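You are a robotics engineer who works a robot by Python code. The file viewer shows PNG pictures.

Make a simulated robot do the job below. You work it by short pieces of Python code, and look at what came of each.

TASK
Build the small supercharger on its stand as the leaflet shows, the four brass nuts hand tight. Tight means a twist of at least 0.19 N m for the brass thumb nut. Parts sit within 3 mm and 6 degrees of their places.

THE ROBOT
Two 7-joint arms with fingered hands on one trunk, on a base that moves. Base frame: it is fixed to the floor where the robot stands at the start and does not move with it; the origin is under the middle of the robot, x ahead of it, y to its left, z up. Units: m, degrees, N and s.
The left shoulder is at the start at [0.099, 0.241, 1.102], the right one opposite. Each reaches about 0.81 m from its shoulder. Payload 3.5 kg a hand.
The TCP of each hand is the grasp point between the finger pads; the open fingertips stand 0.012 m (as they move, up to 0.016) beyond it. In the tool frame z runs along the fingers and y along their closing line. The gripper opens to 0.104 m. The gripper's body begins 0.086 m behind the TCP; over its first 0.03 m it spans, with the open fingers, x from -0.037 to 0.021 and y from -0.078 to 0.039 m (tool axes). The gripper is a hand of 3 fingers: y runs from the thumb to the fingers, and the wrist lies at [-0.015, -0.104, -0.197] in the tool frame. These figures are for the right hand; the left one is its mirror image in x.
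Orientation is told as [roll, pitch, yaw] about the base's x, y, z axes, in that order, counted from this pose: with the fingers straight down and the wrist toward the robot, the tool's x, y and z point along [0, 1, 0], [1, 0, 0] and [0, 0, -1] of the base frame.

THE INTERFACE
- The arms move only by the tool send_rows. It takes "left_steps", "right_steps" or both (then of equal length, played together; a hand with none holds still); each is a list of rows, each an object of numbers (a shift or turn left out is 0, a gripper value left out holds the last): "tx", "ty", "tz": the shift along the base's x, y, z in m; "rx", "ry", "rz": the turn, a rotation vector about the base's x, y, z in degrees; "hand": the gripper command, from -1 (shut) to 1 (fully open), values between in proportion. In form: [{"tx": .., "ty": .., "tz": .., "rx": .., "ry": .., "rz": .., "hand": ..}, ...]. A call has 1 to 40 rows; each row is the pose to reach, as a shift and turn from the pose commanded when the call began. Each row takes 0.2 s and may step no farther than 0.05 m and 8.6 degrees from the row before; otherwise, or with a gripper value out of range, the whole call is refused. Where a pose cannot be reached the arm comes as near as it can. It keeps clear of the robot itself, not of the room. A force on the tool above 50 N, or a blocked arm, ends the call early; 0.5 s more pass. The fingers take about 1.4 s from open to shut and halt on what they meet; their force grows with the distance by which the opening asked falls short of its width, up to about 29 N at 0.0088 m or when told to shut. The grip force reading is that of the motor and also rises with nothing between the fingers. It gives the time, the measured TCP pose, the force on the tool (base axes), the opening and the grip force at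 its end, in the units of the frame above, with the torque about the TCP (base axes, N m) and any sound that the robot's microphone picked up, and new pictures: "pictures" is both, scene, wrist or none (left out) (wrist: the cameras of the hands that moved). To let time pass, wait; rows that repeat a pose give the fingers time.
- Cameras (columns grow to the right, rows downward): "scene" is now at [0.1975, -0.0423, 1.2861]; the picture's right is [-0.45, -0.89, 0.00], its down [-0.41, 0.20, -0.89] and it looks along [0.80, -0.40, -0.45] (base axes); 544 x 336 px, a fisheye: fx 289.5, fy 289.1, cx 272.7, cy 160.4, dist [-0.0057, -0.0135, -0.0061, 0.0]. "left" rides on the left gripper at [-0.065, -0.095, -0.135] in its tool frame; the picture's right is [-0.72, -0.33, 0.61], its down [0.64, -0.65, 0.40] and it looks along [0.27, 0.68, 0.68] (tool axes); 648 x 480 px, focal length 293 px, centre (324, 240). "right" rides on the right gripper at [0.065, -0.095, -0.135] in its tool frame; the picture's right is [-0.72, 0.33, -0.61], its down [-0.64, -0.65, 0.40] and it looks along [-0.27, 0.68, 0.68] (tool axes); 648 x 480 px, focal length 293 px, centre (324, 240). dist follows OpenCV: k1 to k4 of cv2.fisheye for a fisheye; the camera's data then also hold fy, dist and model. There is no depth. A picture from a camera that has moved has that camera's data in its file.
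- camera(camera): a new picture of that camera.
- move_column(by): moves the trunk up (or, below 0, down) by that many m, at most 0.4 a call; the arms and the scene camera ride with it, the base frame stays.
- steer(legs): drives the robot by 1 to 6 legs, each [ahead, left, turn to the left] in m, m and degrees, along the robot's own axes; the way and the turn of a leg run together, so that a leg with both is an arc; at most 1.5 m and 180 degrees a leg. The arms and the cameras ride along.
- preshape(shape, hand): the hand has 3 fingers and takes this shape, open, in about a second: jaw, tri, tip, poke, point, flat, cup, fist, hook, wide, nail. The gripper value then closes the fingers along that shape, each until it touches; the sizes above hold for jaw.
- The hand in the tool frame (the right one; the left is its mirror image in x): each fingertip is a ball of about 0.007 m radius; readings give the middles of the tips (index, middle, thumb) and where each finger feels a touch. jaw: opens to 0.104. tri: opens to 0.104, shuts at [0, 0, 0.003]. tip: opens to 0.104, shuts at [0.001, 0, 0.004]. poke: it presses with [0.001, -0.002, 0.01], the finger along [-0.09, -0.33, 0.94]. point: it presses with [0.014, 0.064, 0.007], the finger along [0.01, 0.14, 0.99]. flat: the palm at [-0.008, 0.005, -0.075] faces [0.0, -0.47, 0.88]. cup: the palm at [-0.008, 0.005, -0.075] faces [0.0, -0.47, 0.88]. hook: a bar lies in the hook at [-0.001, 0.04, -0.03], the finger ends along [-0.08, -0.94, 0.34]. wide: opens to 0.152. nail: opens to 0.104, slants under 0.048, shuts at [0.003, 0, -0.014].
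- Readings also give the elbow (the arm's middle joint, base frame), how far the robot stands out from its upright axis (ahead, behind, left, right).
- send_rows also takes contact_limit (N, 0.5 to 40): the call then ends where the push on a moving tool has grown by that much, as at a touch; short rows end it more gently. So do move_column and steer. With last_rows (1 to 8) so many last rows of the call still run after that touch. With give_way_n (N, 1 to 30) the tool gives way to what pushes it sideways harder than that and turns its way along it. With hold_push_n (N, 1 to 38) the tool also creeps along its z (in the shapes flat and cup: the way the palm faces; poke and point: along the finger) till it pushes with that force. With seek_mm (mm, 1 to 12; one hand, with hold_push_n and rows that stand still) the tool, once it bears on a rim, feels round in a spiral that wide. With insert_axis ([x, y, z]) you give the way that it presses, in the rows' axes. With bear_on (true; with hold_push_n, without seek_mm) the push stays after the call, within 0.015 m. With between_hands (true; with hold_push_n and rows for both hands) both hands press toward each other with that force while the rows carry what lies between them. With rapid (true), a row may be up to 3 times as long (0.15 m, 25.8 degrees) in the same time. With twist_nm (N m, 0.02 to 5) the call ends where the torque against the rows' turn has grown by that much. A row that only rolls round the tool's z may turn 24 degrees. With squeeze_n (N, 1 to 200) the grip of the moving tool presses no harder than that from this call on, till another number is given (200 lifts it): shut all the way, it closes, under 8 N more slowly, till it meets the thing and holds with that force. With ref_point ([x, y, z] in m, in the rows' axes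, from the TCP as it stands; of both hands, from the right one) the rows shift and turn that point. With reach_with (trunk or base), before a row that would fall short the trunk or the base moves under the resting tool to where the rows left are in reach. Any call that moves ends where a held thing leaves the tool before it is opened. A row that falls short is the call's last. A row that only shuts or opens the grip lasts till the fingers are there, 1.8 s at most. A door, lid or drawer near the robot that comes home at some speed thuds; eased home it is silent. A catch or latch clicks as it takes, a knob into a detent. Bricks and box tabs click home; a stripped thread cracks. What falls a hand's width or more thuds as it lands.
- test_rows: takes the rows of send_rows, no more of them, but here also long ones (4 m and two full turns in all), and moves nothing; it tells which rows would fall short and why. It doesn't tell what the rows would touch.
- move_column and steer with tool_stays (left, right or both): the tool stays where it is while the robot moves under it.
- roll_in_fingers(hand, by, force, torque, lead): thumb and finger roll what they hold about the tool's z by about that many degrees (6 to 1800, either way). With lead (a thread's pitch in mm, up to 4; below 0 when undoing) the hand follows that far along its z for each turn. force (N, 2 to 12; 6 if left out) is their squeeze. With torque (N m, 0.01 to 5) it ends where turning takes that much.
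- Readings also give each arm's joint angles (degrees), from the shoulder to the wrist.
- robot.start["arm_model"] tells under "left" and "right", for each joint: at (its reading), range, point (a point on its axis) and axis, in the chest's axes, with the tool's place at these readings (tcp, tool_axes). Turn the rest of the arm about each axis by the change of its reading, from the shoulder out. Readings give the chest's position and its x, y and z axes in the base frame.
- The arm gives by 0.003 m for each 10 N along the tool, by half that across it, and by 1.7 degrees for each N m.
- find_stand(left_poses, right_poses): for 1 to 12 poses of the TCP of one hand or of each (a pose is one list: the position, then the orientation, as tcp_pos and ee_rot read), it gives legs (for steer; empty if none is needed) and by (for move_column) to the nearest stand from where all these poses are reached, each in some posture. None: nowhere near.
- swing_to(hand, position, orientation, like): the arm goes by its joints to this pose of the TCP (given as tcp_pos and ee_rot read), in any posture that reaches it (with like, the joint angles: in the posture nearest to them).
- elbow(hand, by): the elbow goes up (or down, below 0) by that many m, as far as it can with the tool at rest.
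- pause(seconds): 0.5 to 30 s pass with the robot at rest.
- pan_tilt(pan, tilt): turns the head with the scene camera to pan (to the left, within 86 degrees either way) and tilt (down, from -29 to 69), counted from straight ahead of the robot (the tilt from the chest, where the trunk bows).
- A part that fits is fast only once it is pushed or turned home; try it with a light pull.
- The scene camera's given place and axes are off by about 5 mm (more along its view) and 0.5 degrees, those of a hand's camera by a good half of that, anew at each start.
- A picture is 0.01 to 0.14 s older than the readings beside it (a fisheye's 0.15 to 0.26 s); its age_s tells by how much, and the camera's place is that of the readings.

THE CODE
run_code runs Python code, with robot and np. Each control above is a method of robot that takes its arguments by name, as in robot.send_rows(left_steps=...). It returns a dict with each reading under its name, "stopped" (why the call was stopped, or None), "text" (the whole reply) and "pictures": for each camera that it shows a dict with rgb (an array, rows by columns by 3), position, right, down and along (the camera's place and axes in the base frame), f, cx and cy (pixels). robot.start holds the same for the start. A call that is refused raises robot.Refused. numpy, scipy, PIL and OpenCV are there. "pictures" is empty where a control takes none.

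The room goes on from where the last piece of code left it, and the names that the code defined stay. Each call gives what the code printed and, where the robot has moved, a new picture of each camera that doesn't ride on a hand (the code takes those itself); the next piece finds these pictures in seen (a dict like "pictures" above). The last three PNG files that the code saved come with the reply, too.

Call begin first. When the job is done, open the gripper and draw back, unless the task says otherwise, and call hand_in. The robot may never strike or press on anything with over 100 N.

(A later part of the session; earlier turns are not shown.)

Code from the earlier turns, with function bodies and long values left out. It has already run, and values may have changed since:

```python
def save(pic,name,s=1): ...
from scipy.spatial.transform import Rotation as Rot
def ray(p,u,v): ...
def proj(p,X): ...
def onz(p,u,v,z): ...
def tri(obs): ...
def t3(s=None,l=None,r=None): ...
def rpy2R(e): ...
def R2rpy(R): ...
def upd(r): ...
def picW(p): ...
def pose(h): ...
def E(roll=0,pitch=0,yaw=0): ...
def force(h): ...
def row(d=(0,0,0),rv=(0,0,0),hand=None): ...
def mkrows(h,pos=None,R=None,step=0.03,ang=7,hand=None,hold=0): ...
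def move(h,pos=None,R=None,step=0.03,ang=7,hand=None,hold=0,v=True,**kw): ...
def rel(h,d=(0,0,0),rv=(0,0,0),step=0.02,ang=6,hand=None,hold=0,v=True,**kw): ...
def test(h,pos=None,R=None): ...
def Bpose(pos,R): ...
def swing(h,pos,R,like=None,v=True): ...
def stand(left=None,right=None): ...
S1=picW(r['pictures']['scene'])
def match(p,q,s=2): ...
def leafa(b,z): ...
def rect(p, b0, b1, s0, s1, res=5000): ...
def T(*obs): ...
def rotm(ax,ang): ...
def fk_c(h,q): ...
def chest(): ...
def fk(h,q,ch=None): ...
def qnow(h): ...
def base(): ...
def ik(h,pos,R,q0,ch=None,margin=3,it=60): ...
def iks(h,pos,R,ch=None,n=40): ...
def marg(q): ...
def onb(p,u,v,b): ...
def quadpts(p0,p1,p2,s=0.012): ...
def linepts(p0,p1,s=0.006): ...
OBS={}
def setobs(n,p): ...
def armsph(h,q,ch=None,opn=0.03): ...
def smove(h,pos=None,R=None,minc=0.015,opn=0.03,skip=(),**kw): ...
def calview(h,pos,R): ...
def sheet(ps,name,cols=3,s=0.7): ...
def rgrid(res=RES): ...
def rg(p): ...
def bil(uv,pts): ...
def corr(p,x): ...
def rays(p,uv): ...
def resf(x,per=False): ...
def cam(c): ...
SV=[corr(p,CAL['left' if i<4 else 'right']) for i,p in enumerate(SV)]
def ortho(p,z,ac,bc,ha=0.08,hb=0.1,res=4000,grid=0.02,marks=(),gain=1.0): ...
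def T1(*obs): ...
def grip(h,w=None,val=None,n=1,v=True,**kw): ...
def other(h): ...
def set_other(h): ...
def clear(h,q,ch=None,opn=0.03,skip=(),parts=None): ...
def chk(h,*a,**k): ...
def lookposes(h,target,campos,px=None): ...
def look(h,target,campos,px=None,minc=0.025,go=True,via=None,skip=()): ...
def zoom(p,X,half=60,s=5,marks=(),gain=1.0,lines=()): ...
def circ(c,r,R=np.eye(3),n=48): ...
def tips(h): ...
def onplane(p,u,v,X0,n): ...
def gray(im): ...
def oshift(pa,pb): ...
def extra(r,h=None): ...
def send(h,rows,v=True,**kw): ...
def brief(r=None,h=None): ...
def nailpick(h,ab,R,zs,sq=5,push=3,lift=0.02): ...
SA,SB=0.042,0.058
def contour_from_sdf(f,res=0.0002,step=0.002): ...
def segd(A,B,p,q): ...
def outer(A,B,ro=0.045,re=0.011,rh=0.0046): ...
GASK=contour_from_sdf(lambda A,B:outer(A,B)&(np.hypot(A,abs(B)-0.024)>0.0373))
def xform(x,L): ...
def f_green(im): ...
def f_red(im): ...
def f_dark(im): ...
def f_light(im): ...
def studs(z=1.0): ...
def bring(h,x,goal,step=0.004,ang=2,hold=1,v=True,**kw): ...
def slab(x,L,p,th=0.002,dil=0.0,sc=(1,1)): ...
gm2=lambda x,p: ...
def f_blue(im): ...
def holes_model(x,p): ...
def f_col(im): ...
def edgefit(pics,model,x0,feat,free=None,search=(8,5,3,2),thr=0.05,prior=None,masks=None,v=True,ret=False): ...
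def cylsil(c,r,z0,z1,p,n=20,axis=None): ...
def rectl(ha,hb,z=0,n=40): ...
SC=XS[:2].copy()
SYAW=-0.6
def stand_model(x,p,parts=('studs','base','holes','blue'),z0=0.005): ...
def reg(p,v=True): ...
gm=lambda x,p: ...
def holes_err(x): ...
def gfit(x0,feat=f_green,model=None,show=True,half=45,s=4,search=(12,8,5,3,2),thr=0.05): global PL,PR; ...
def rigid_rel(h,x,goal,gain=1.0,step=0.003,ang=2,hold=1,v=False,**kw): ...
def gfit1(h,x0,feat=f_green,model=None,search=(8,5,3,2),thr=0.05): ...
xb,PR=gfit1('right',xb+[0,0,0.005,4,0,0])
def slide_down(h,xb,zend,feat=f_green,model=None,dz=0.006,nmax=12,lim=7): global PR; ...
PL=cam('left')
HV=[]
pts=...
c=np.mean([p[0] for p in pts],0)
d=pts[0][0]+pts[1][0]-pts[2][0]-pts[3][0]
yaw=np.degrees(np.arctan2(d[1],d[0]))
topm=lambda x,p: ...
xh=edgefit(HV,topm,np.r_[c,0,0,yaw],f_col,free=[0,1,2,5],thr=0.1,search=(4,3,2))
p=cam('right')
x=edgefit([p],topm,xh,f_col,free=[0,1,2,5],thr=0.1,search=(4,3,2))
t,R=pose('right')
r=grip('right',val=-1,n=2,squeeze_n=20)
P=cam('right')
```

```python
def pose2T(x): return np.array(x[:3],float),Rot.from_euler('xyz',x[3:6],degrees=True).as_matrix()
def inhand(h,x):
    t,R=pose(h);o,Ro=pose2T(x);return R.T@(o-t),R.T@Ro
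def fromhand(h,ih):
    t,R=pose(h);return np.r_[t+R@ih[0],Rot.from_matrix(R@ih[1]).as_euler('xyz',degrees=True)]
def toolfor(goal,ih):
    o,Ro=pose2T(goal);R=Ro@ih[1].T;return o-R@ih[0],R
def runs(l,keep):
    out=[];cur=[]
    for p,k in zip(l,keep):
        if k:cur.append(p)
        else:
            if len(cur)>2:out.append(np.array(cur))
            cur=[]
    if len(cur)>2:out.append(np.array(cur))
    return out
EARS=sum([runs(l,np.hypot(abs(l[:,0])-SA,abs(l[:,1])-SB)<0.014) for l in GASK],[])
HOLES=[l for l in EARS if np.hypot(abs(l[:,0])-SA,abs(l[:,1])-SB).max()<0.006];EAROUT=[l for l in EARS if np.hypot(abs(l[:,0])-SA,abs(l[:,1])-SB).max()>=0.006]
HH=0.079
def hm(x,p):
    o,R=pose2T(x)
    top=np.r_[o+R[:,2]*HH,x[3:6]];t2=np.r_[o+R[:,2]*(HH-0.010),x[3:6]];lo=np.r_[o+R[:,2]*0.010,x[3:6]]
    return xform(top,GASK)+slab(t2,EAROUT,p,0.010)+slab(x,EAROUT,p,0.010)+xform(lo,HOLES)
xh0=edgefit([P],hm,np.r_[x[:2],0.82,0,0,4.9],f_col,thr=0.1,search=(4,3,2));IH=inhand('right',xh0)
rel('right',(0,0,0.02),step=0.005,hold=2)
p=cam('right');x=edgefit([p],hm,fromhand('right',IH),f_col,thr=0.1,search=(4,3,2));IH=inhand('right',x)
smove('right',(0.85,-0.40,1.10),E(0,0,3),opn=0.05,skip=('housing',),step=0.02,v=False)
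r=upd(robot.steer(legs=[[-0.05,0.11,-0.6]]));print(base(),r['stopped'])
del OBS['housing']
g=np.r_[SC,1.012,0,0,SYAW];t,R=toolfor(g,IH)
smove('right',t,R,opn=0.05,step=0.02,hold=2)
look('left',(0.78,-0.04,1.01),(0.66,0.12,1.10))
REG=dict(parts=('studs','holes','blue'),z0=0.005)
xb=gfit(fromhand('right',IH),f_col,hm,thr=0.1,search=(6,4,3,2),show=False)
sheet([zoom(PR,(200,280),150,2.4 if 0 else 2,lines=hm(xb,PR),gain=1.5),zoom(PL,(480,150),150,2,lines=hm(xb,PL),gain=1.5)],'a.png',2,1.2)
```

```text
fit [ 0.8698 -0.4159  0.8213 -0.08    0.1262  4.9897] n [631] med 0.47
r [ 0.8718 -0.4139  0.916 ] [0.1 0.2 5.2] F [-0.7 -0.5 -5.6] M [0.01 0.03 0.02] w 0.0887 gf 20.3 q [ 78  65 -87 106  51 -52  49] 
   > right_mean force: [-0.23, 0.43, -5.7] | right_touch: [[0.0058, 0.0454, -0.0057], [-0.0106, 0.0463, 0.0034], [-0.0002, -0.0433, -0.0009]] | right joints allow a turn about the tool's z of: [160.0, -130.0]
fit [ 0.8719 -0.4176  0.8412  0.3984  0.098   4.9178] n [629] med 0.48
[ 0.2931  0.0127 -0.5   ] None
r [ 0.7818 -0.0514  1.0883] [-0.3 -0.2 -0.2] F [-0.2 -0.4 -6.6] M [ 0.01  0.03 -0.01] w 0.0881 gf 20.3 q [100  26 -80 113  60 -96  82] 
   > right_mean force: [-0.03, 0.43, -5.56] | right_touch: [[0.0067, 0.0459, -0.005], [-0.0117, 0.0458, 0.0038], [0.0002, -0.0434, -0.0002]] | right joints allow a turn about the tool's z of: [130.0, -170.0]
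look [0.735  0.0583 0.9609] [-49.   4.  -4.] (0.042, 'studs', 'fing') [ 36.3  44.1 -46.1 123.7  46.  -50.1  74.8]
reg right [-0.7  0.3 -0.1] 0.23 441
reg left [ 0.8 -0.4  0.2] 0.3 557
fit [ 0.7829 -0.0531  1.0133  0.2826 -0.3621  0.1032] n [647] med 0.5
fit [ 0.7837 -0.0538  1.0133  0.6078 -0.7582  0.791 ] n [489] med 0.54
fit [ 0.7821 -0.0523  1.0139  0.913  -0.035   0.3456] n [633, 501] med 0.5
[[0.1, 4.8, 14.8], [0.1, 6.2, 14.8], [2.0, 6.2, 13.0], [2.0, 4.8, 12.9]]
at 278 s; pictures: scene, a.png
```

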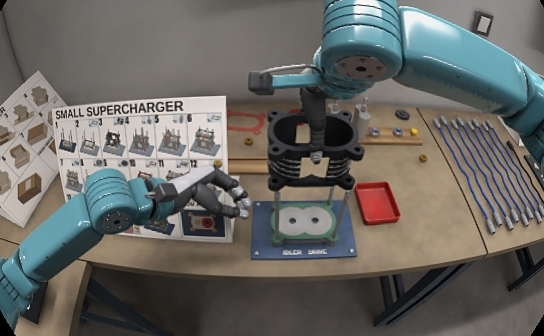

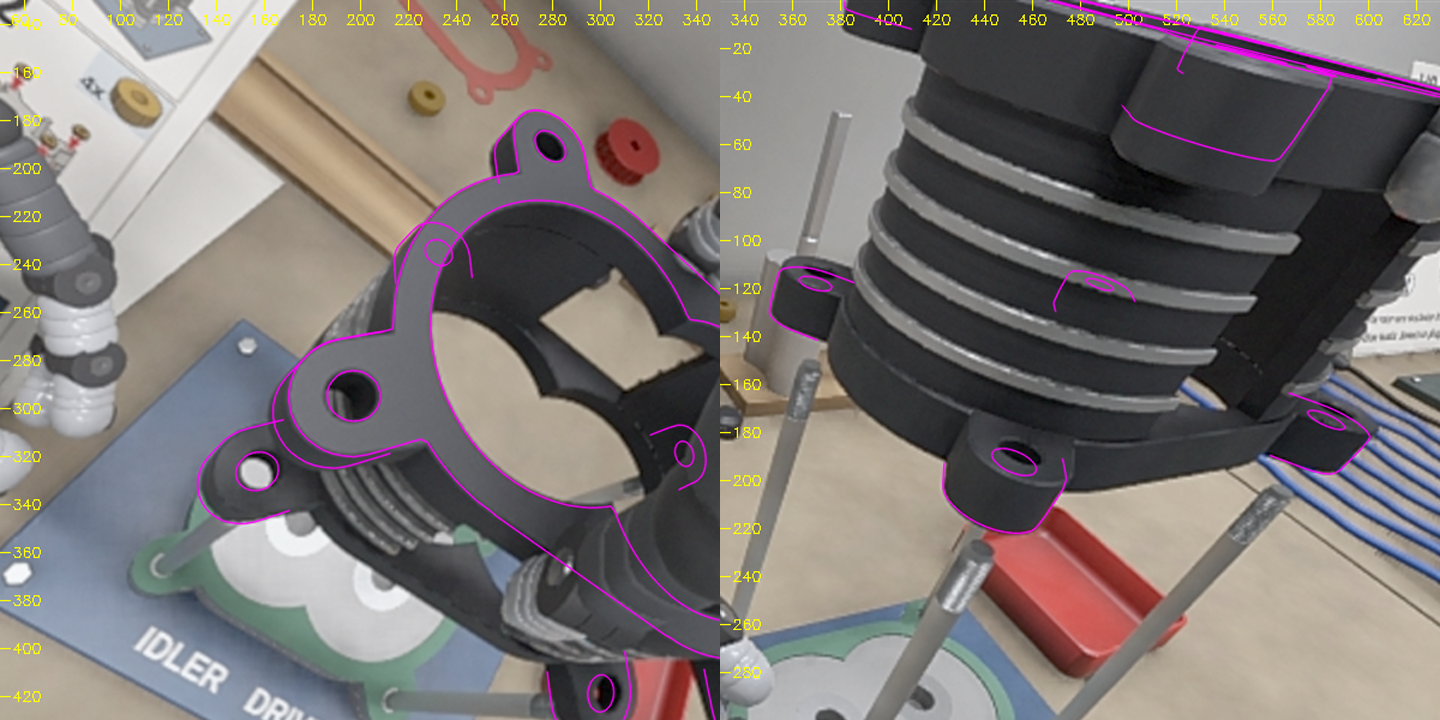

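```python
def hm_(x,p):
    o,R=pose2T(x);H=x[6];e=x[7]
    top=np.r_[o+R[:,2]*H,x[3:6]];t2=np.r_[o+R[:,2]*(H-e),x[3:6]];lo=np.r_[o+R[:,2]*e,x[3:6]]
    return (xform(top,GASK) if p['position'][2]>o[2]+0.11 else [])+slab(t2,EAROUT,p,e)+slab(x,EAROUT,p,e)+xform(lo,HOLES)
xx=edgefit([PR,PL],hm_,np.r_[xb,0.079,0.0125],f_col,thr=0.1,search=(6,4,3,2))
hm=lambda x,p:hm_(np.r_[x[:6],xx[6:]],p)
xb=xx[:6]
g=np.r_[SC,1.004,0,0,SYAW]
for i in range(4):
    rigid_rel('right',xb,g);xb=gfit(g,f_col,hm,thr=0.1,search=(5,3,2),show=False)
    if np.abs(holes_err(xb)[:,:2]).max()<0.7:break
sheet([zoom(PR,(200,280),150,2,lines=hm(xb,PR),gain=1.5),zoom(PL,(480,150),150,2,lines=hm(xb,PL),gain=1.5)],'a.png',2,1.2)
```

```text
fit [ 0.7826 -0.0529  1.0138  0.5674 -0.2754  0.2287  0.0785  0.013 ] n [667, 277] med 0.43
reg right [-0.2 -1.2  0.5] 0.22 437
reg left [ 0.7 -0.8  0. ] 0.28 512
fit [ 0.7794 -0.0597  1.0032 -0.1777  0.3131 -0.9213] n [668] med 0.42
fit [ 0.7796 -0.0602  1.0034 -0.1809 -0.0816 -0.6949] n [254] med 0.38
fit [ 0.7794 -0.0597  1.0033 -0.0842  0.2155 -0.8254] n [666, 251] med 0.44
[[-1.4, -1.7, 3.4], [-1.4, -2.1, 3.1], [-1.8, -2.1, 3.3], [-1.8, -1.7, 3.6]]
reg right [-0.  -1.8  0.3] 0.21 427
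reg left [ 0.7 -0.8  0. ] 0.27 505
fit [ 0.7814 -0.0572  1.0036  0.3781  0.5563 -0.8584] n [667] med 0.43
fit [ 0.7814 -0.0578  1.0035  0.1859  0.0518 -0.7642] n [248] med 0.37
fit [ 0.7815 -0.0574  1.0035  0.3413  0.5039 -0.893 ] n [668, 245] med 0.45
[[0.8, 0.6, 4.2], [0.8, 0.2, 3.5], [0.2, 0.2, 2.8], [0.2, 0.6, 3.5]]
reg right [-2.7 -2.1 -0.4] 0.26 431
reg left [-0.3 -0.8 -1. ] 0.3 510
fit [ 0.7812 -0.0551  1.0041  1.3576 -0.3501 -0.5152] n [664] med 0.42
fit [ 0.7818 -0.0567  1.0046  1.3497 -0.726  -0.3559] n [248] med 0.38
fit [ 0.7811 -0.0549  1.0046  1.5526 -0.4171 -0.372 ] n [656, 248] med 0.48
[[-0.2, 2.7, 5.9], [-0.2, 3.0, 6.5], [0.3, 3.1, 3.4], [0.3, 2.7, 2.8]]
reg right [-0.3 -1.5  0.1] 0.23 437
reg left [ 0.9 -0.5  0. ] 0.27 505
fit [ 0.7804 -0.0579  1.003  -0.3508  0.232  -0.6288] n [672] med 0.44
fit [ 0.7804 -0.0585  1.0036 -0.2623 -0.3351 -0.454 ] n [267] med 0.35
fit [ 0.7803 -0.0576  1.0034 -0.1366  0.0911 -0.4698] n [666, 252] med 0.45
[[-0.8, 0.1, 3.4], [-0.8, 0.2, 3.2], [-0.5, 0.2, 3.5], [-0.5, 0.1, 3.6]]
at 282 s; pictures: scene, a.png
```

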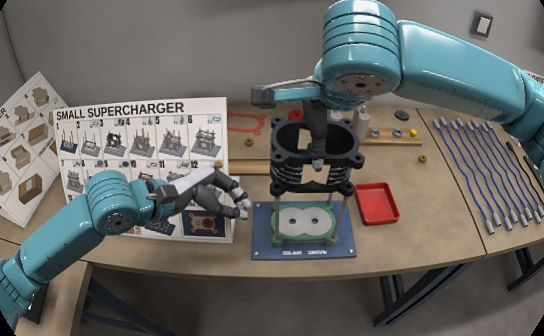

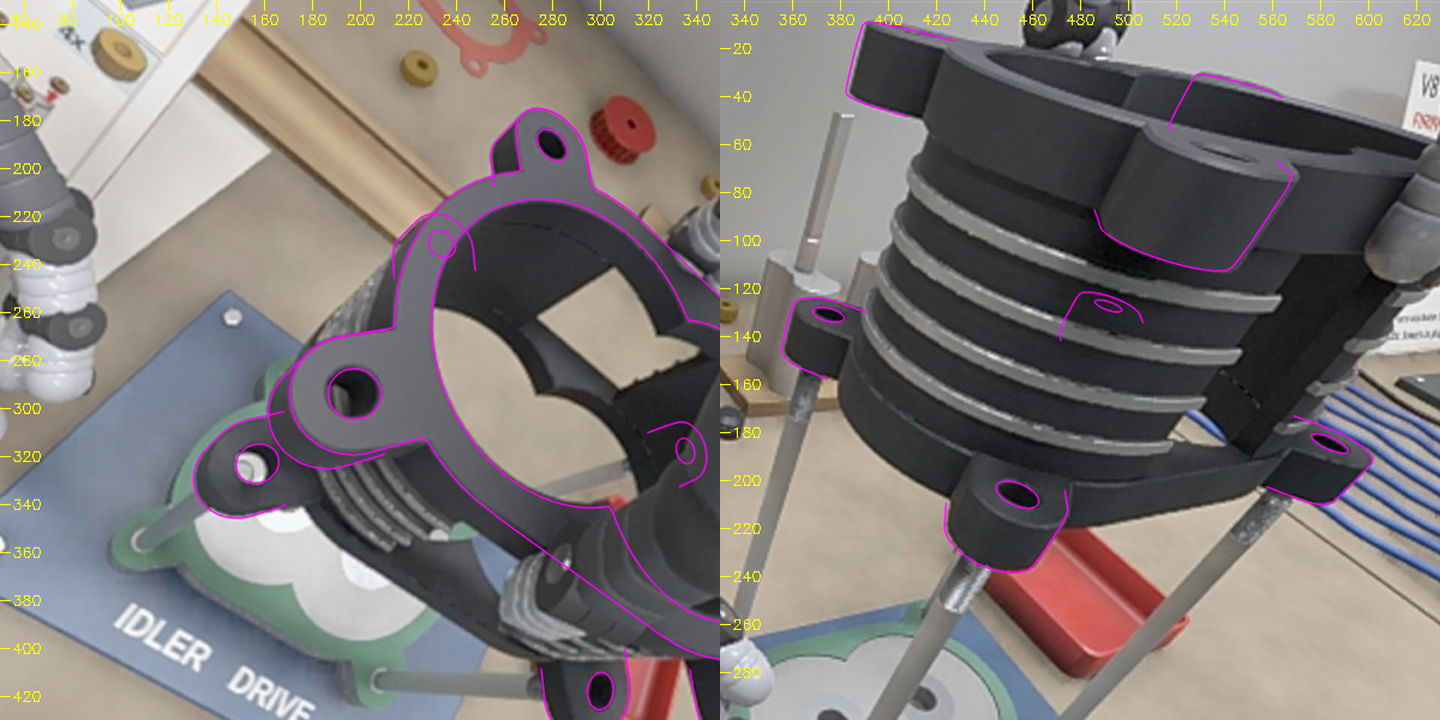

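```python
for z in(0.992,0.97,0.945,0.937):
    g=np.r_[SC,z,xb[3]*0.5,xb[4]*0.5,xb[5]]
    r=rigid_rel('right',xb,g,step=0.003,contact_limit=4,v=True)
    if r['stopped']:break
    xb=gfit(g,f_col,hm,thr=0.1,search=(5,3,2),show=False)
sheet([PR,PL],'a.png',2,1.1)
```

```text
r [ 0.7792 -0.0564  1.0669] [-2.4  0.  -0.7] F [ 0.6 -0.9 -5.6] M [-0.01  0.01 -0.03] w 0.0902 gf 19.9 q [ 98  25 -83 113  57 -96  83] 
   > right_touch: [[0.0067, 0.0456, -0.0058], [-0.0106, 0.0456, 0.0053], [0.0, -0.0431, -0.0008]] | right joints allow a turn about the tool's z of: [130.0, -180.0]
reg right [ 0.7 -0.1  0.7] 0.2 442
reg left [ 0.7 -0.7  0.3] 0.28 492
fit [ 0.7809 -0.0574  0.9919  0.4028  0.2825 -0.7078] n [662] med 0.43
fit [ 0.7811 -0.0579  0.9921  0.0478 -0.3475 -0.4747] n [296] med 0.32
fit [ 0.7811 -0.0576  0.992   0.2855  0.0989 -0.6739] n [664, 299] med 0.43
[[0.2, 0.3, -7.7], [0.2, 0.2, -7.8], [0.0, 0.2, -8.4], [0.0, 0.3, -8.2]]
r [ 0.7811 -0.0565  1.0571] [-2.3  0.2 -0.6] F [-0.3 -0.1 -6.5] M [-0.01  0.02 -0.04] w 0.0902 gf 20.0 q [ 97  26 -84 113  56 -95  83] STOP stopped in row 6 (right hand): the force on the tool changed by as much as was asked; the commanded pose now lies on the row's line, as far along as the tool got
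   > right_touch: [[0.0068, 0.0463, -0.0054], [-0.0109, 0.0461, 0.0047], [0.0008, -0.0433, -0.0017]] | right joints allow a turn about the tool's z of: [130.0, -200.0] | stopped in row 6 (right hand): the force on the tool changed by as much as was asked; the commanded pose now lies on the row's line, as far along as the tool got
at 285 s; pictures: scene, a.png
```

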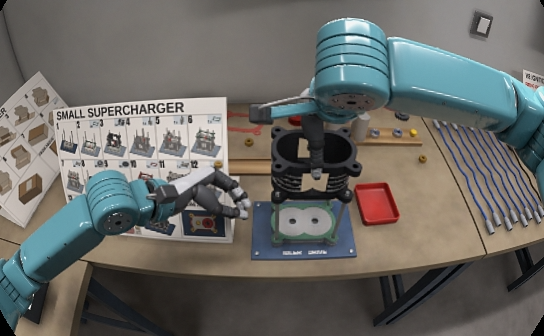

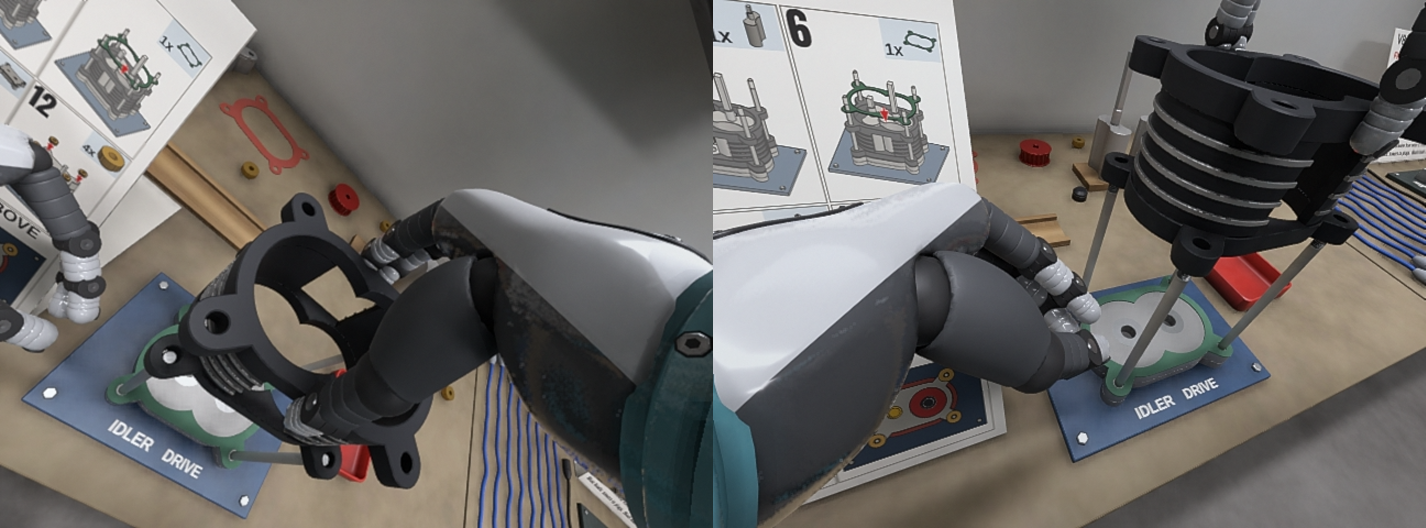

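```python
print(chk('right',pose('right')[0]-[0,0,0.13],opn=0.05,skip=('studs',)))
xb=gfit(g+[0,0,0.012,0,0,0],f_col,hm,thr=0.1,search=(6,5,3,2),show=False)
for z in(0.965,0.945,0.937):
    g=np.r_[SC,z,xb[3]*0.5,xb[4]*0.5,xb[5]]
    r=rigid_rel('right',xb,g,step=0.003,contact_limit=6,v=True)
    if r['stopped']:break
    xb=gfit(g,f_col,hm,thr=0.1,search=(5,3,2),show=False)
sheet([PR,PL],'a.png',2,1.1)
```

```text
((0.067, 'other', 'cam'), 0.0, array([ 84.,  26., -94., 111.,  39., -86.,  89.]))
reg right [-0.1  0.5  0. ] 0.26 448
reg left [ 0.5 -0.8  0.5] 0.27 470
fit [ 0.7813 -0.0578  0.9817  0.4106  0.4807 -0.4883] n [658] med 0.47
fit [ 0.7812 -0.058   0.9821  0.2143 -0.0569 -0.4807] n [756] med 0.4
fit [ 0.7815 -0.058   0.9819  0.3359  0.0842 -0.4456] n [660, 765] med 0.48
[[0.4, -0.3, -17.7], [0.4, -0.1, -17.8], [0.7, -0.1, -18.5], [0.7, -0.3, -18.4]]
r [ 0.7797 -0.0552  1.04  ] [-2.6 -0.1 -0.8] F [-0.5  0.9 -6.4] M [0.02 0.03 0.  ] w 0.0903 gf 20.0 q [ 95  26 -85 114  53 -95  84] 
   > right_touch: [[0.0072, 0.0462, -0.0055], [-0.0108, 0.0462, 0.0046], [0.0001, -0.0425, -0.0013]] | right joints allow a turn about the tool's z of: [130.0, -210.0]
reg right [-0.8 -0.1 -0. ] 0.21 434
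reg left [ 0.7 -0.7  0.4] 0.29 486
fit [ 0.7813 -0.0578  0.9646  0.2531  0.3465 -0.8138] n [649] med 0.46
fit [ 0.7813 -0.058   0.965   0.2468 -0.1128 -0.545 ] n [834] med 0.41
fit [ 0.7814 -0.0579  0.9649  0.2983 -0.0011 -0.6511] n [651, 829] med 0.46
[[0.5, -0.1, -34.8], [0.5, -0.1, -34.8], [0.4, -0.1, -35.4], [0.4, -0.1, -35.4]]
r [ 0.7799 -0.0551  1.0196] [-3.1  0.  -0.9] F [-0.3 -0.1 -5.3] M [ 0.    0.02 -0.03] w 0.0888 gf 20.2 q [ 93  25 -87 113  50 -94  85] 
   > right_touch: [[0.0073, 0.0462, -0.0047], [-0.0113, 0.0458, 0.0052], [0.0002, -0.0429, -0.0004]] | right joints allow a turn about the tool's z of: [130.0, -210.0]
reg right [-0.1 -0.8  0.6] 0.24 424
reg left [ 0.6 -0.7  0.4] 0.32 479
fit [ 0.7811 -0.0578  0.9456 -1.0184  0.2125 -0.6901] n [648] med 0.46
fit [ 0.7816 -0.0584  0.9457 -1.1115 -0.195  -0.4947] n [784] med 0.41
fit [ 0.7813 -0.0579  0.9458 -1.0374 -0.0812 -0.5772] n [642, 788] med 0.44
[[0.3, -0.1, -55.3], [0.3, -0.1, -55.2], [0.3, -0.1, -53.1], [0.3, -0.1, -53.2]]
r [ 0.7787 -0.0566  1.012 ] [-2.6 -0.1 -0.8] F [ 0.2  0.2 -5.8] M [ 0.01  0.03 -0.03] w 0.0888 gf 20.1 q [ 92  26 -87 114  49 -93  86] 
   > right_touch: [[0.0076, 0.0463, -0.0048], [-0.0114, 0.0467, 0.0045], [0.0001, -0.043, 0.0]] | right joints allow a turn about the tool's z of: [110.0, -220.0]
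reg right [-0.5 -2.2 -0.2] 0.28 419
reg left [ 0.7 -0.7 -0.3] 0.35 456
fit [ 0.7802 -0.058   0.937   0.0351  0.3272 -0.6205] n [652] med 0.45
fit [ 0.7805 -0.0586  0.9383 -0.0183 -0.1428 -0.4112] n [811] med 0.42
fit [ 0.78   -0.0579  0.9384  0.1016  0.0162 -0.4596] n [631, 812] med 0.5
[[-1.1, -0.2, -61.5], [-1.1, 0.0, -61.5], [-0.8, 0.0, -61.7], [-0.9, -0.2, -61.7]]
at 289 s; pictures: scene, a.png
```

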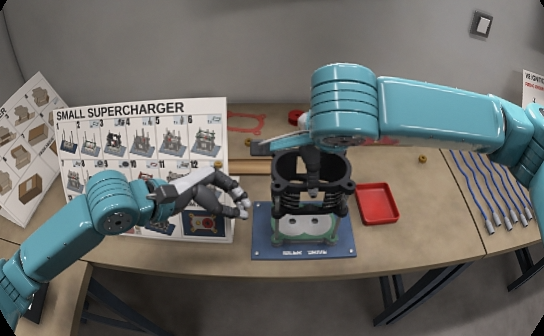

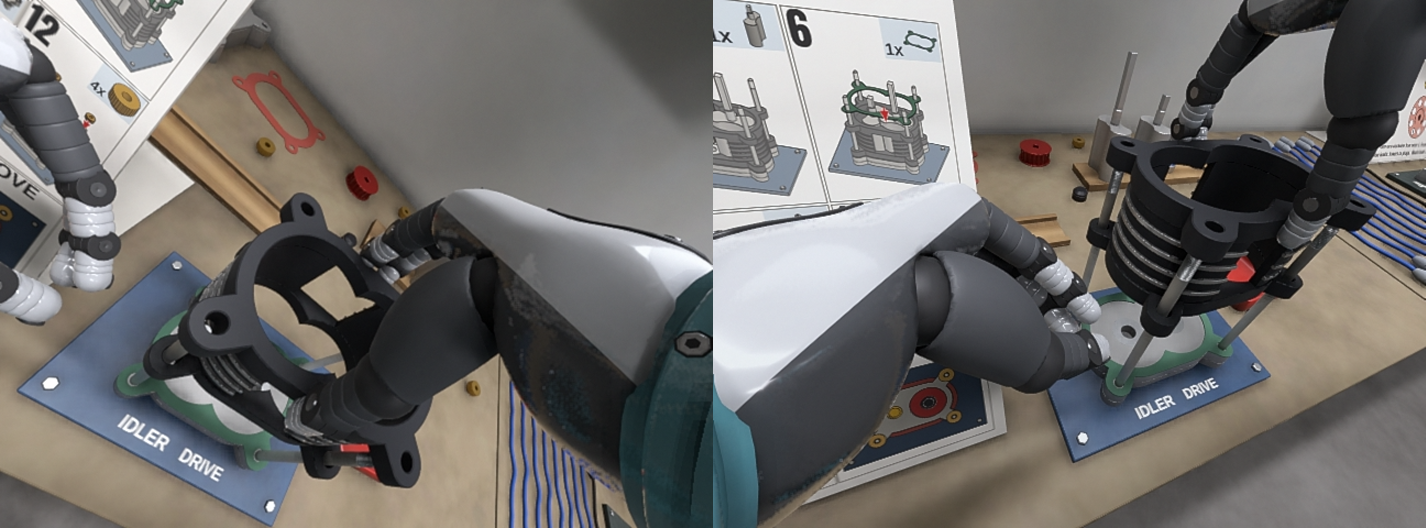

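```python
for z in(0.925,0.90,0.875,0.857):
    g=np.r_[SC,z,xb[3]*0.7,xb[4]*0.7,xb[5]]
    r=rigid_rel('right',xb,g,step=0.003,contact_limit=7,v=True)
    if r['stopped']:break
    xb,PR=gfit1('right',g,f_col,hm,thr=0.1,search=(5,3,2))
PL=cam('left');sheet([PR,PL],'a.png',2,1.1)
```

```text
r [ 0.7816 -0.0563  0.997 ] [-2.4 -0.1 -0.7] F [-1.8 -0.6 -5.6] M [0.05 0.04 0.1 ] w 0.0893 gf 19.9 q [ 90  26 -88 114  48 -92  86] 
   > right_touch: [[0.0063, 0.0458, -0.0053], [-0.0107, 0.0457, 0.0053], [0.0, -0.0423, -0.0001]] | right joints allow a turn about the tool's z of: [110.0, -220.0]
fit [ 0.7815 -0.0574  0.9228  0.9831  0.3203 -0.4825] n [655] med 0.43
r [ 0.7802 -0.0559  0.9742] [-2.5  0.  -0.8] F [-0.7 -0.  -6.1] M [0.02 0.03 0.05] w 0.0891 gf 20.2 q [ 88  26 -91 113  44 -90  87] 
   > right_touch: [[0.007, 0.0458, -0.0048], [-0.0119, 0.0454, 0.005], [-0.0001, -0.043, 0.0001]] | right joints allow a turn about the tool's z of: [110.0, -220.0]
fit [ 0.781  -0.0574  0.899   0.6628  0.5473 -0.7567] n [622] med 0.46
r [ 0.7803 -0.0559  0.9511] [-3.1 -0.3 -0.7] F [-1.6  0.1 -5.4] M [0.02 0.01 0.08] w 0.0891 gf 19.5 q [ 86  25 -92 112  41 -89  88] 
   > right_touch: [[0.0067, 0.046, -0.0039], [-0.0107, 0.0462, 0.0048], [0.0002, -0.0435, 0.0007]] | right joints allow a turn about the tool's z of: [110.0, -220.0]
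fit [ 0.7819 -0.0576  0.876   0.6866  0.0676 -0.4621] n [599] med 0.43
r [ 0.7789 -0.0559  0.9317] [-3.1 -0.4 -0.7] F [ 1.   0.9 -4.6] M [ 0.03 -0.04  0.07] w 0.0892 gf 19.6 q [ 84  25 -94 111  38 -87  89] 
   > right_touch: [[0.0068, 0.046, -0.0027], [-0.0105, 0.0468, 0.0046], [0.0003, -0.0426, 0.0007]] | right joints allow a turn about the tool's z of: [110.0, -220.0]
fit [ 0.7809 -0.0583  0.856   0.133   0.0611 -0.5447] n [610] med 0.43
at 297 s; pictures: scene, a.png
```

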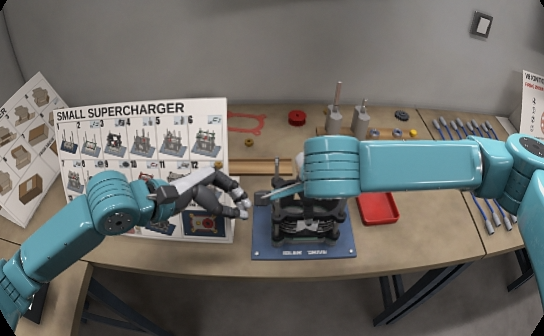

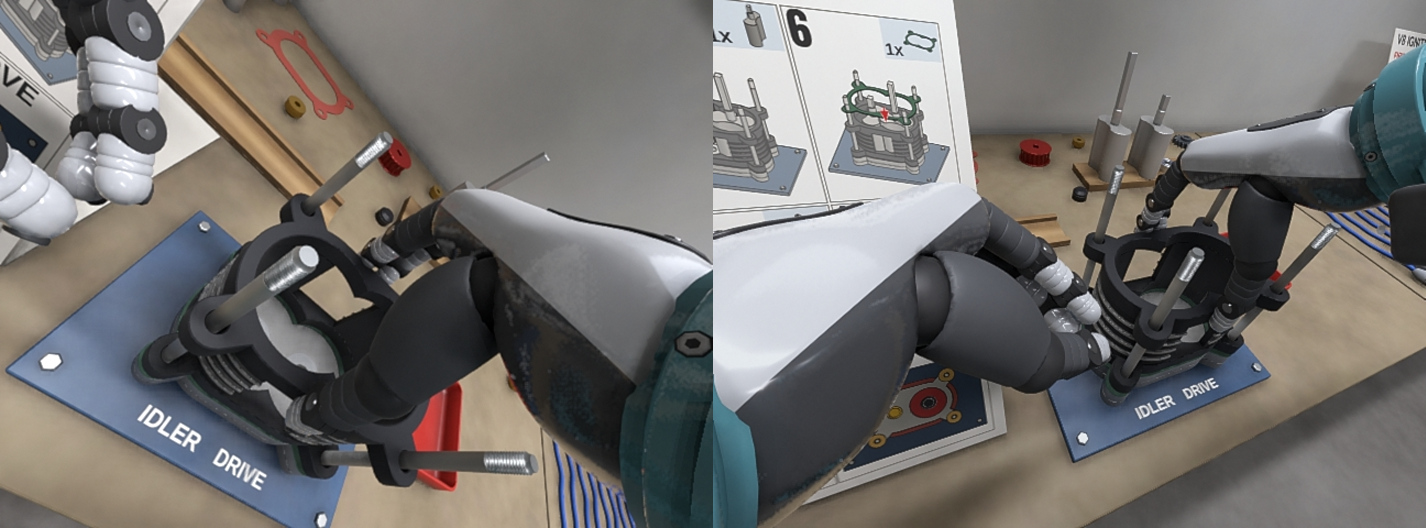

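```python
r=rel('right',(0,0,-0.009),step=0.0015,contact_limit=7)
r=grip('right',val=1,n=2)
rel('right',(0,0,0.12),step=0.015,contact_limit=5)
xb=gfit(np.r_[SC,0.8515,0,0,SYAW],f_col,hm,thr=0.1,search=(4,3,2),show=False)
sheet([PR,PL],'a.png',2,1.1)
```

```text
r [ 0.779  -0.0565  0.929 ] [-3.2 -0.3 -0.8] F [ 3.5 -0.9 -4.2] M [-0.1   0.16  0.01] w 0.0836 gf 20.3 q [ 84  25 -95 111  39 -87  89] STOP stopped in row 6 (right hand): the force on the tool changed by as much as was asked; the commanded pose now lies on the row's line, as far along as the tool got
   > right joints allow a turn about the tool's z of: [110.0, -220.0] | stopped in row 6 (right hand): the force on the tool changed by as much as was asked; the commanded pose now lies on the row's line, as far along as the tool got
w 0.1036 gf 0.0 tips [[0.0063, 0.0591, 0.0033], [-0.0104, 0.0594, 0.0037], [0.0004, -0.0595, 0.0027]] {}
r [ 0.7773 -0.0569  1.0466] [-3.2 -0.4 -0.8] F [ 1.7  0.3 -0.8] M [ 0.03 -0.01  0.  ] w 0.1036 gf 0.0 q [ 95  25 -84 114  53 -96  84] 
   > right joints allow a turn about the tool's z of: [130.0, -210.0]
reg right [-0.1 -0.9  0.9] 0.28 484
reg left [ 0.7 -0.7  0.4] 0.35 498
fit [ 0.781  -0.0585  0.8517  0.0951  0.1446 -0.754 ] n [775] med 0.34
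fit [ 0.7816 -0.0589  0.8515  0.1197 -0.1955 -0.6595] n [859] med 0.38
fit [ 0.7812 -0.0584  0.8518  0.2021 -0.0001 -0.685 ] n [777, 858] med 0.37
[[0.3, -0.6, -148.0], [0.2, -0.7, -148.0], [0.1, -0.7, -148.4], [0.1, -0.6, -148.4]]
at 306 s; pictures: scene, a.png
```

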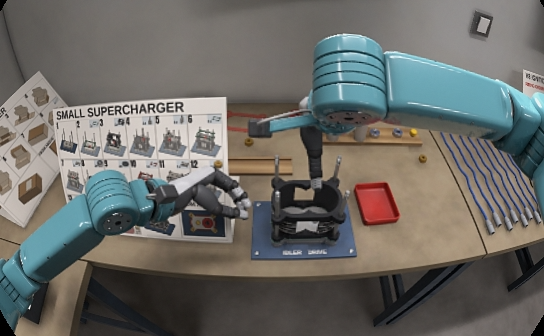

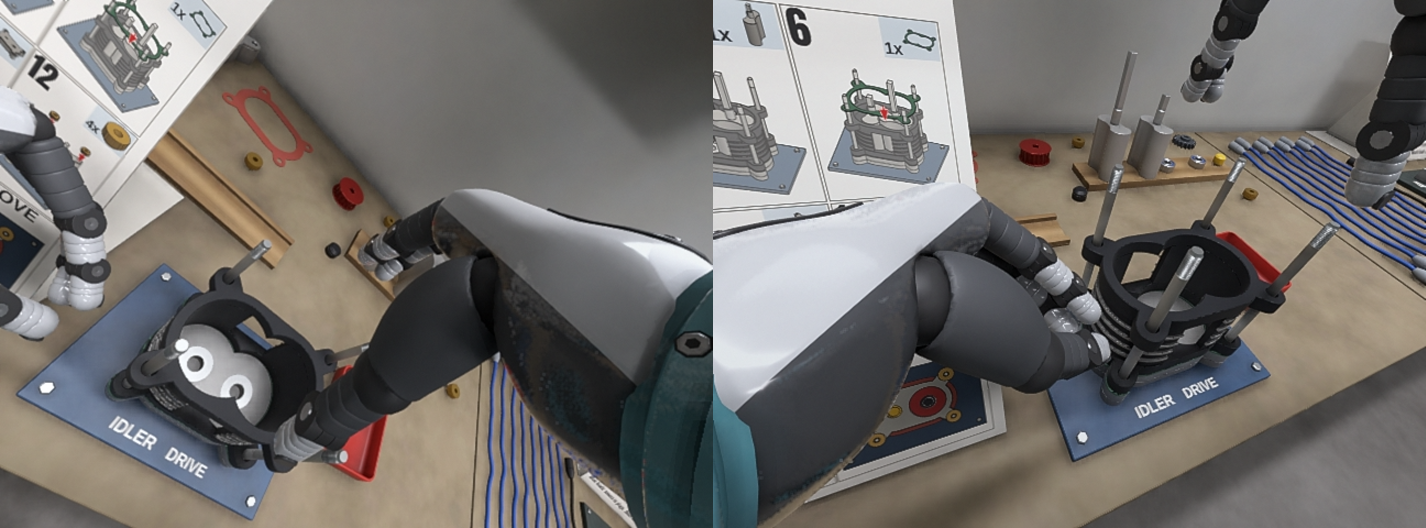

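```python
LOBS=(pose('left'),qnow('left'))
def parkL():
    t,R=pose('left');B=base()
    if t[2]<1.1: smove('left',t+[-0.03,0.05,0.14],R,opn=0.005,v=False,minc=0.01)
    smove('left',(B[0]+0.38,B[1]+0.37,1.22),E(0,0,-10),opn=0.005,v=False)
def drive(a,b,hd=0,v=True):
    B=base();d=Rot.from_euler('z',-B[2],degrees=True).apply([a-B[0],b-B[1],0])
    legs=[[float(d[0]),float(d[1]),0.0]]
    if abs(hd-B[2])>1.0:legs.append([0.0,0.0,float(hd-B[2])])
    r=upd(robot.steer(legs=legs))
    if v or r['stopped']:print('base',base(),r['stopped'])
    return r
parkL()
r=upd(robot.preshape(shape='tip',hand='right'));grip('right',0.03)
smove('right',(0.80,-0.22,1.12),E(0,0,20),opn=0.02,v=False)
drive(0.44,0.0)
RV=[]
for pos,e in[((1.04,-0.27,1.07),(0,0,10)),((1.06,-0.24,1.07),(0,0,60)),((1.075,-0.17,1.06),(0,0,90))]:
    smove('right',pos,E(*e),hold=2,opn=0.02);RV.append(cam('right'))
sheet([RV[0],RV[1],RV[2]],'a.png',2,1.1)
```

```text
w 0.028 gf 0.1 tips [[0.0003, 0.0204, 0.0043], [-0.0095, -0.0043, -0.0467], [-0.0004, -0.0227, 0.0031]] {}
base [ 0.434  -0.0025 -0.6   ] None
r [ 1.0409 -0.2711  1.0713] [-0.1  0.  10.2] F [-1.3  0.2  0.7] M [ 0.03 -0.01 -0.03] w 0.0307 gf 0.0 q [ 94  49 -77  90  70 -69  31] 
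   > right_mean force: [0.72, -0.38, -0.57] | right joints allow a turn about the tool's z of: [120.0, -80.0]
r [ 1.0595 -0.2384  1.0694] [ 0.2 -0.2 60.1] F [-0.3  0.3  0. ] M [-0.04  0.04 -0.01] w 0.0307 gf 0.2 q [ 91  36 -68  59 100 -75 -41] 
   > right_mean force: [-0.27, 0.04, 0.21] | right joints allow a turn about the tool's z of: [160.0, -20.0]
Traceback (most recent call last):
  File "code54", line 20, in <module>
    smove('right',pos,E(*e),hold=2,opn=0.02);RV.append(cam('right'))
    ~~~~~^^^^^^^^^^^^^^^^^^^^^^^^^^^^^^^^^^^
  File "code18", line 42, in smove
    if w[0]<minc or e>0.004: raise RuntimeError(f'not moved: {w} {e} {q}')
                             ^^^^^^^^^^^^^^^^^^^^^^^^^^^^^^^^^^^^^^^^^^^^^
RuntimeError: not moved: (0.029, 'rotors', 'fing') 0.0092 [ 98.   8. -68.  12. 105. -91. -84.]
at 320 s; pictures: scene
```

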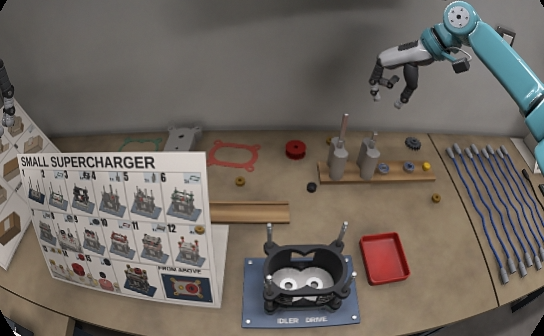

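```python
sheet([zoom(RV[0],(1.082,-0.2,0.93),100,3.5 if 0 else 3),zoom(RV[1],(1.082,-0.2,0.93),100,3)],'a.png',2,1.2)
sheet([ortho(p,0.91,1.082,-0.205,0.05,0.075,res=4500) for p in(RV[0],RV[1],SV[4],SV[2])],'b.png',2,1)
```

```text
at 320 s; pictures: a.png, b.png
```

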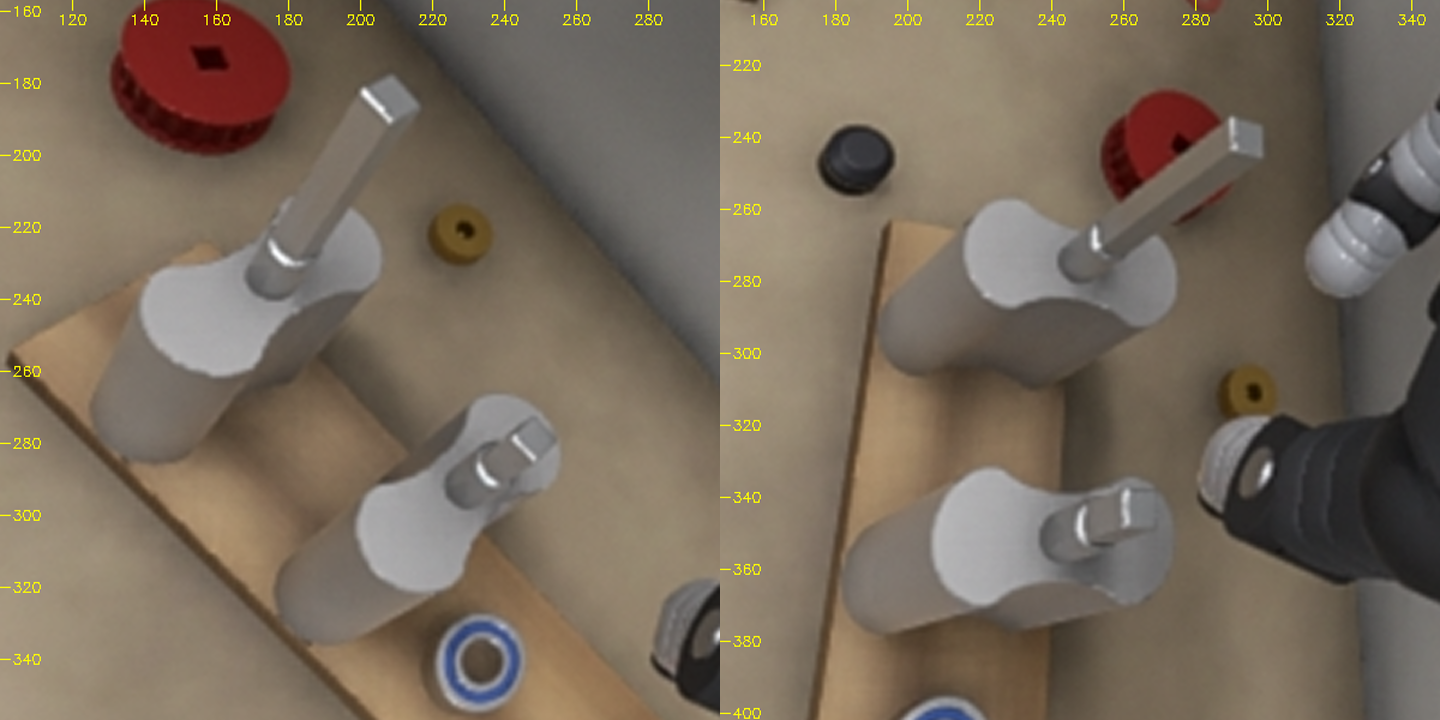

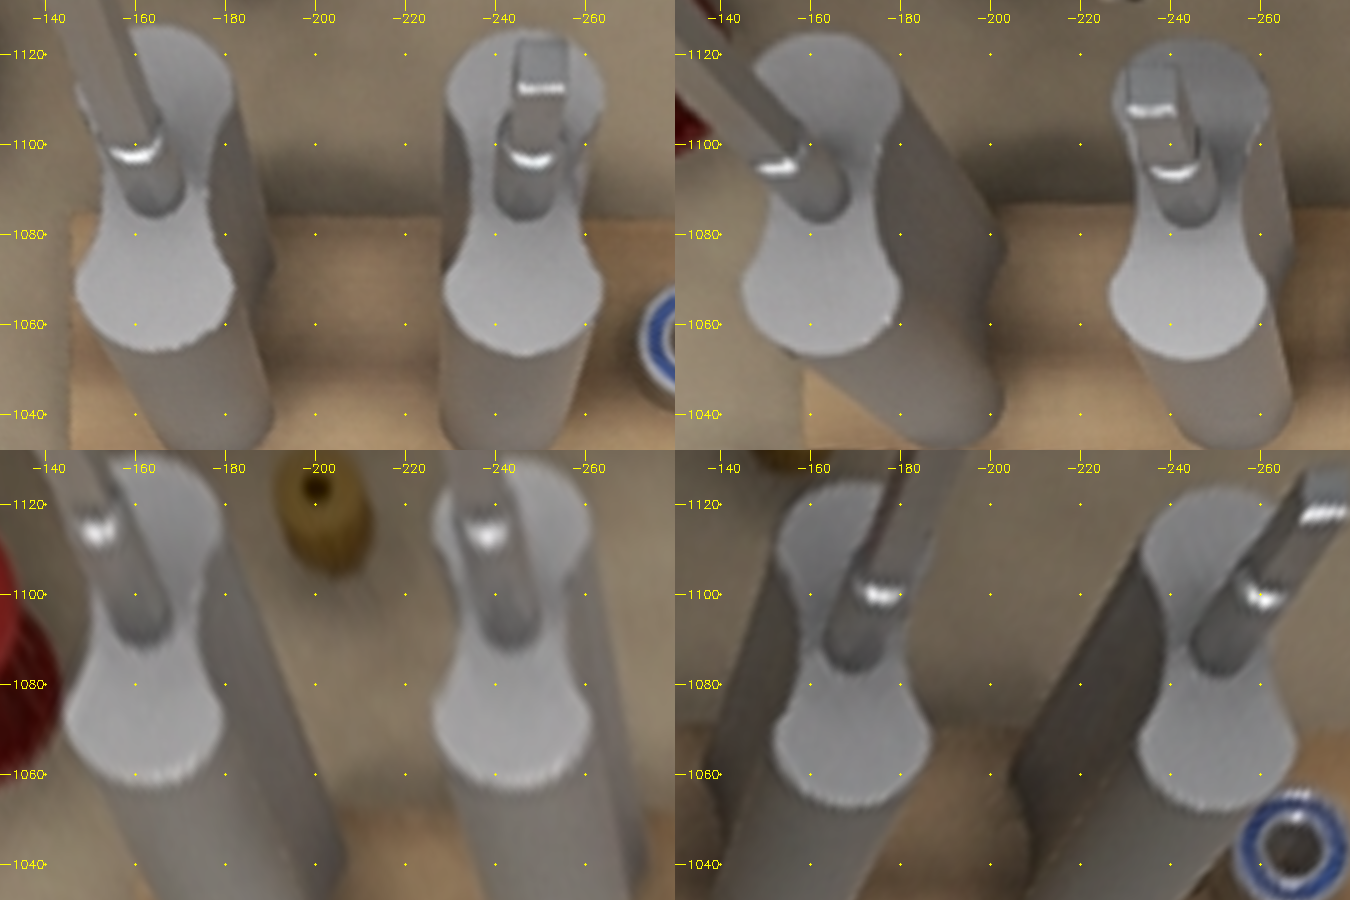

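```python
from scipy.interpolate import CubicSpline
qd=np.array([(36,0),(35,6),(32.5,10.7),(28,14.8),(23,17.1),(20,17.4),(16,16),(10,13.3),(5,12.1),(0,11.8)])/1000
half=np.r_[qd,(qd*[-1,1])[-2::-1]];full=np.r_[half,(half*[1,-1])[-2::-1]]
s_=np.r_[0,np.cumsum(np.linalg.norm(np.diff(full,axis=0),axis=1))]
ROT=np.c_[CubicSpline(s_,full,bc_type='periodic')(np.linspace(0,s_[-1],121)),np.zeros(121)]
def prism_sil(o,R,prof,z0,z1,p,n=25):
    c=R.T@(p['position']-o);v=prof[:,:2]-c[:2];m=-c[:2]/np.linalg.norm(c[:2]);an=np.arctan2(m[0]*v[:,1]-m[1]*v[:,0],v@m)
    zs=np.linspace(z0,z1,n)[:,None]*[0,0,1]
    return [o+(prof[an.argmax()]+zs)@R.T,o+(prof[an.argmin()]+zs[::-1])@R.T]
def sq(h,n=6):
    c=np.array([[h,h,0],[-h,h,0],[-h,-h,0],[h,-h,0],[h,h,0]]);return np.concatenate([np.linspace(c[i],c[i+1],n+1)[:-1] for i in range(4)]+[c[:1]])
# x: pose of the body's top face; x6 shaft top, x7 round top, x8 half square, x9 body height, x10 round r
def rotor_(x,p,body=True):
    o,R=pose2T(x);L=[o+ROT@R.T]
    if body:
        L+=prism_sil(o,R,ROT,-x[9],0,p)
        Lb=ROT+[0,0,-x[9]];L+=[o+Lb@R.T]
    L+=cylsil(o,x[10],0.004,x[7]-0.001,p,n=8,axis=R[:,2])+prism_sil(o,R,sq(x[8]),x[7]+0.003,x[6],p,n=20)+[o+(sq(x[8])+[0,0,x[6]])@R.T]
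    return L
print(T1((RV[0],208.5,184),(RV[1],294,240.5)),T1((RV[0],248.5,278),(RV[1],264.5,343)))
xD=edgefit(RV,rotor_,[1.0885,-0.164,0.908,0,0,-0.6,0.106,0.022,0.0043,0.076,0.006],f_col,free=[0,1,2,5,6,8,9,10],thr=0.08,search=(5,3,2))
xI=edgefit(RV,rotor_,[1.0875,-0.2455,0.908,0,0,-0.6,0.046,0.022,0.0043,0.076,0.006],f_col,free=[0,1,2,5,6,8,9,10],thr=0.08,search=(5,3,2))
sheet([zoom(p,(1.082,-0.2,0.93),100,3,lines=rotor_(xD,p)+rotor_(xI,p)) for p in RV],'a.png',2,1.2)
```

```text
(array([ 1.0862, -0.1656,  1.0124]), [0.6, 0.6]) (array([ 1.0837, -0.2454,  0.9649]), [0.8, 0.8])
fit [ 1.0859 -0.1659  0.918   0.      0.      0.0373  0.095   0.022   0.0048  0.0783  0.0068] n [310, 328] med 0.31
fit [ 1.0846 -0.2456  0.9187  0.      0.     -0.543   0.0447  0.022   0.0049  0.0773  0.0067] n [295, 298] med 0.34
at 320 s; pictures: a.png
```

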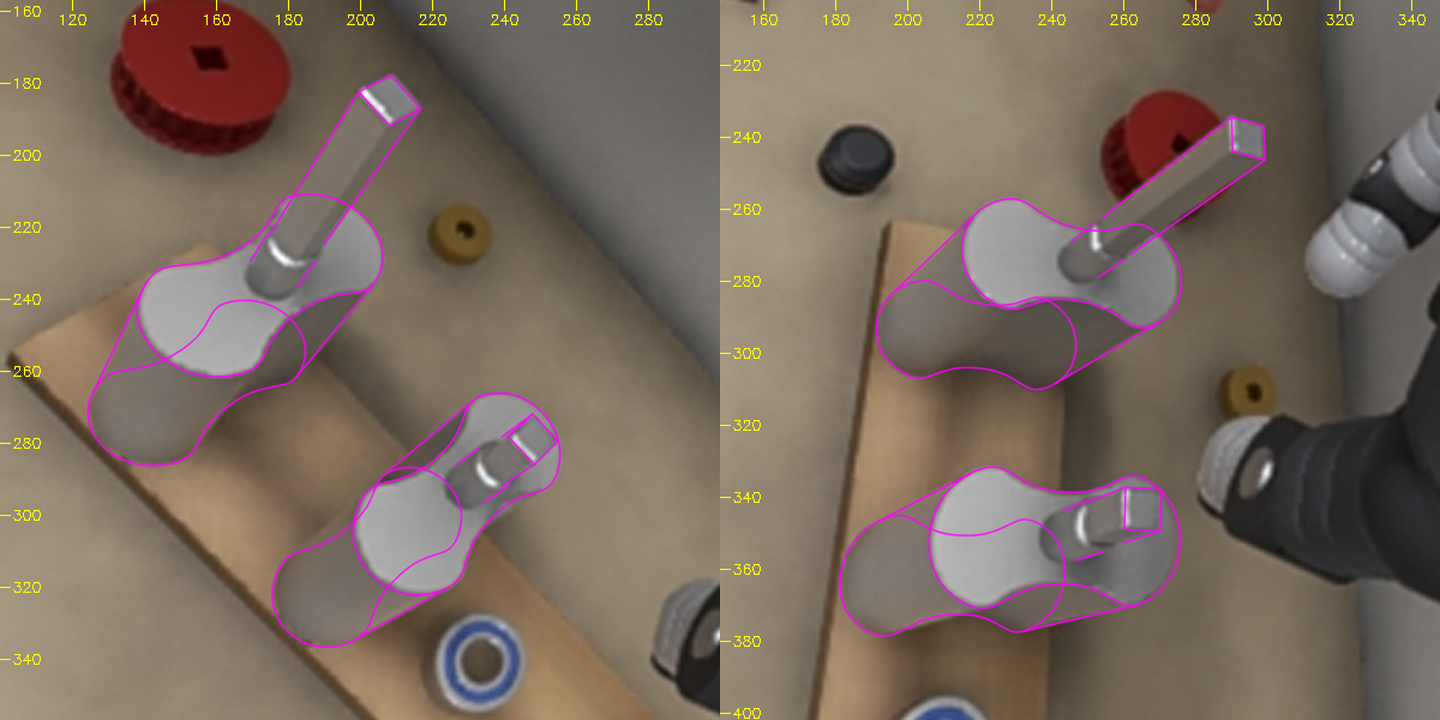

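```python
ROT[:,:2]*=0.973
xD=edgefit(RV,rotor_,xD,f_col,free=[0,1,2,5,6,8,9,10],thr=0.08,search=(3,2))
xI=edgefit(RV,rotor_,xI,f_col,free=[0,1,2,5,6,8,9,10],thr=0.08,search=(3,2))
r=upd(robot.steer(legs=[[0,0,22]],tool_stays='right'));print(base(),r['stopped']);brief()
smove('right',(1.086,-0.166,1.05),E(0,0,89.5),hold=2,opn=0.02,minc=0.01)
p=cam('right');x=edgefit([p],rotor_,xD,f_col,free=[0,1],thr=0.08,search=(4,3,2))
save(zoom(p,(1.082,-0.17,0.96),120,3,lines=rotor_(x,p)),'a.png')
```

```text
fit [ 1.0848 -0.1664  0.9198  0.      0.     -0.8172  0.0944  0.022   0.0047  0.0794  0.0067] n [301, 325] med 0.25
fit [ 1.0831 -0.2457  0.9216  0.      0.     -0.9043  0.045   0.022   0.0055  0.0789  0.007 ] n [297, 305] med 0.32
[ 0.4386 -0.0019 21.    ] None
l [0.6553 0.4813 1.2158] [-0.1  0.1 11.3] F [ 0.1 -0.4  0.2] M [0.03 0.02 0.04] w 0.0044 gf 0.0 q [ 72  82 -19 121  94 -99  28] 
r [ 1.0558 -0.2437  1.0697] [-0.  -0.2 59.4] F [-0.5  0.2  0.8] M [0.04 0.   0.01] w 0.0307 gf 0.0 q [ 82  79 -63  87 106 -70 -32] 
r [ 1.0798 -0.1783  1.0523] [ 0.1  0.2 85.1] F [ 0.3 -0.1  0.1] M [ 0.01 -0.03 -0.02] w 0.0307 gf 0.1 q [ 84  60 -62  68 109 -83 -58] STOP stopped in row 6 (right hand): the arm was blocked; the commanded pose is now the measured one
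   > right joints allow a turn about the tool's z of: [220.0, -40.0] | the right wrist leant on something, up to 17 N | stops so far: 1 | stopped in row 6 (right hand): the arm was blocked; the commanded pose is now the measured one
fit [ 1.0847 -0.1674  0.9198  0.      0.     -0.8172  0.0944  0.022   0.0047  0.0794  0.0067] n [315] med 0.28
at 325 s; pictures: scene, a.png
```

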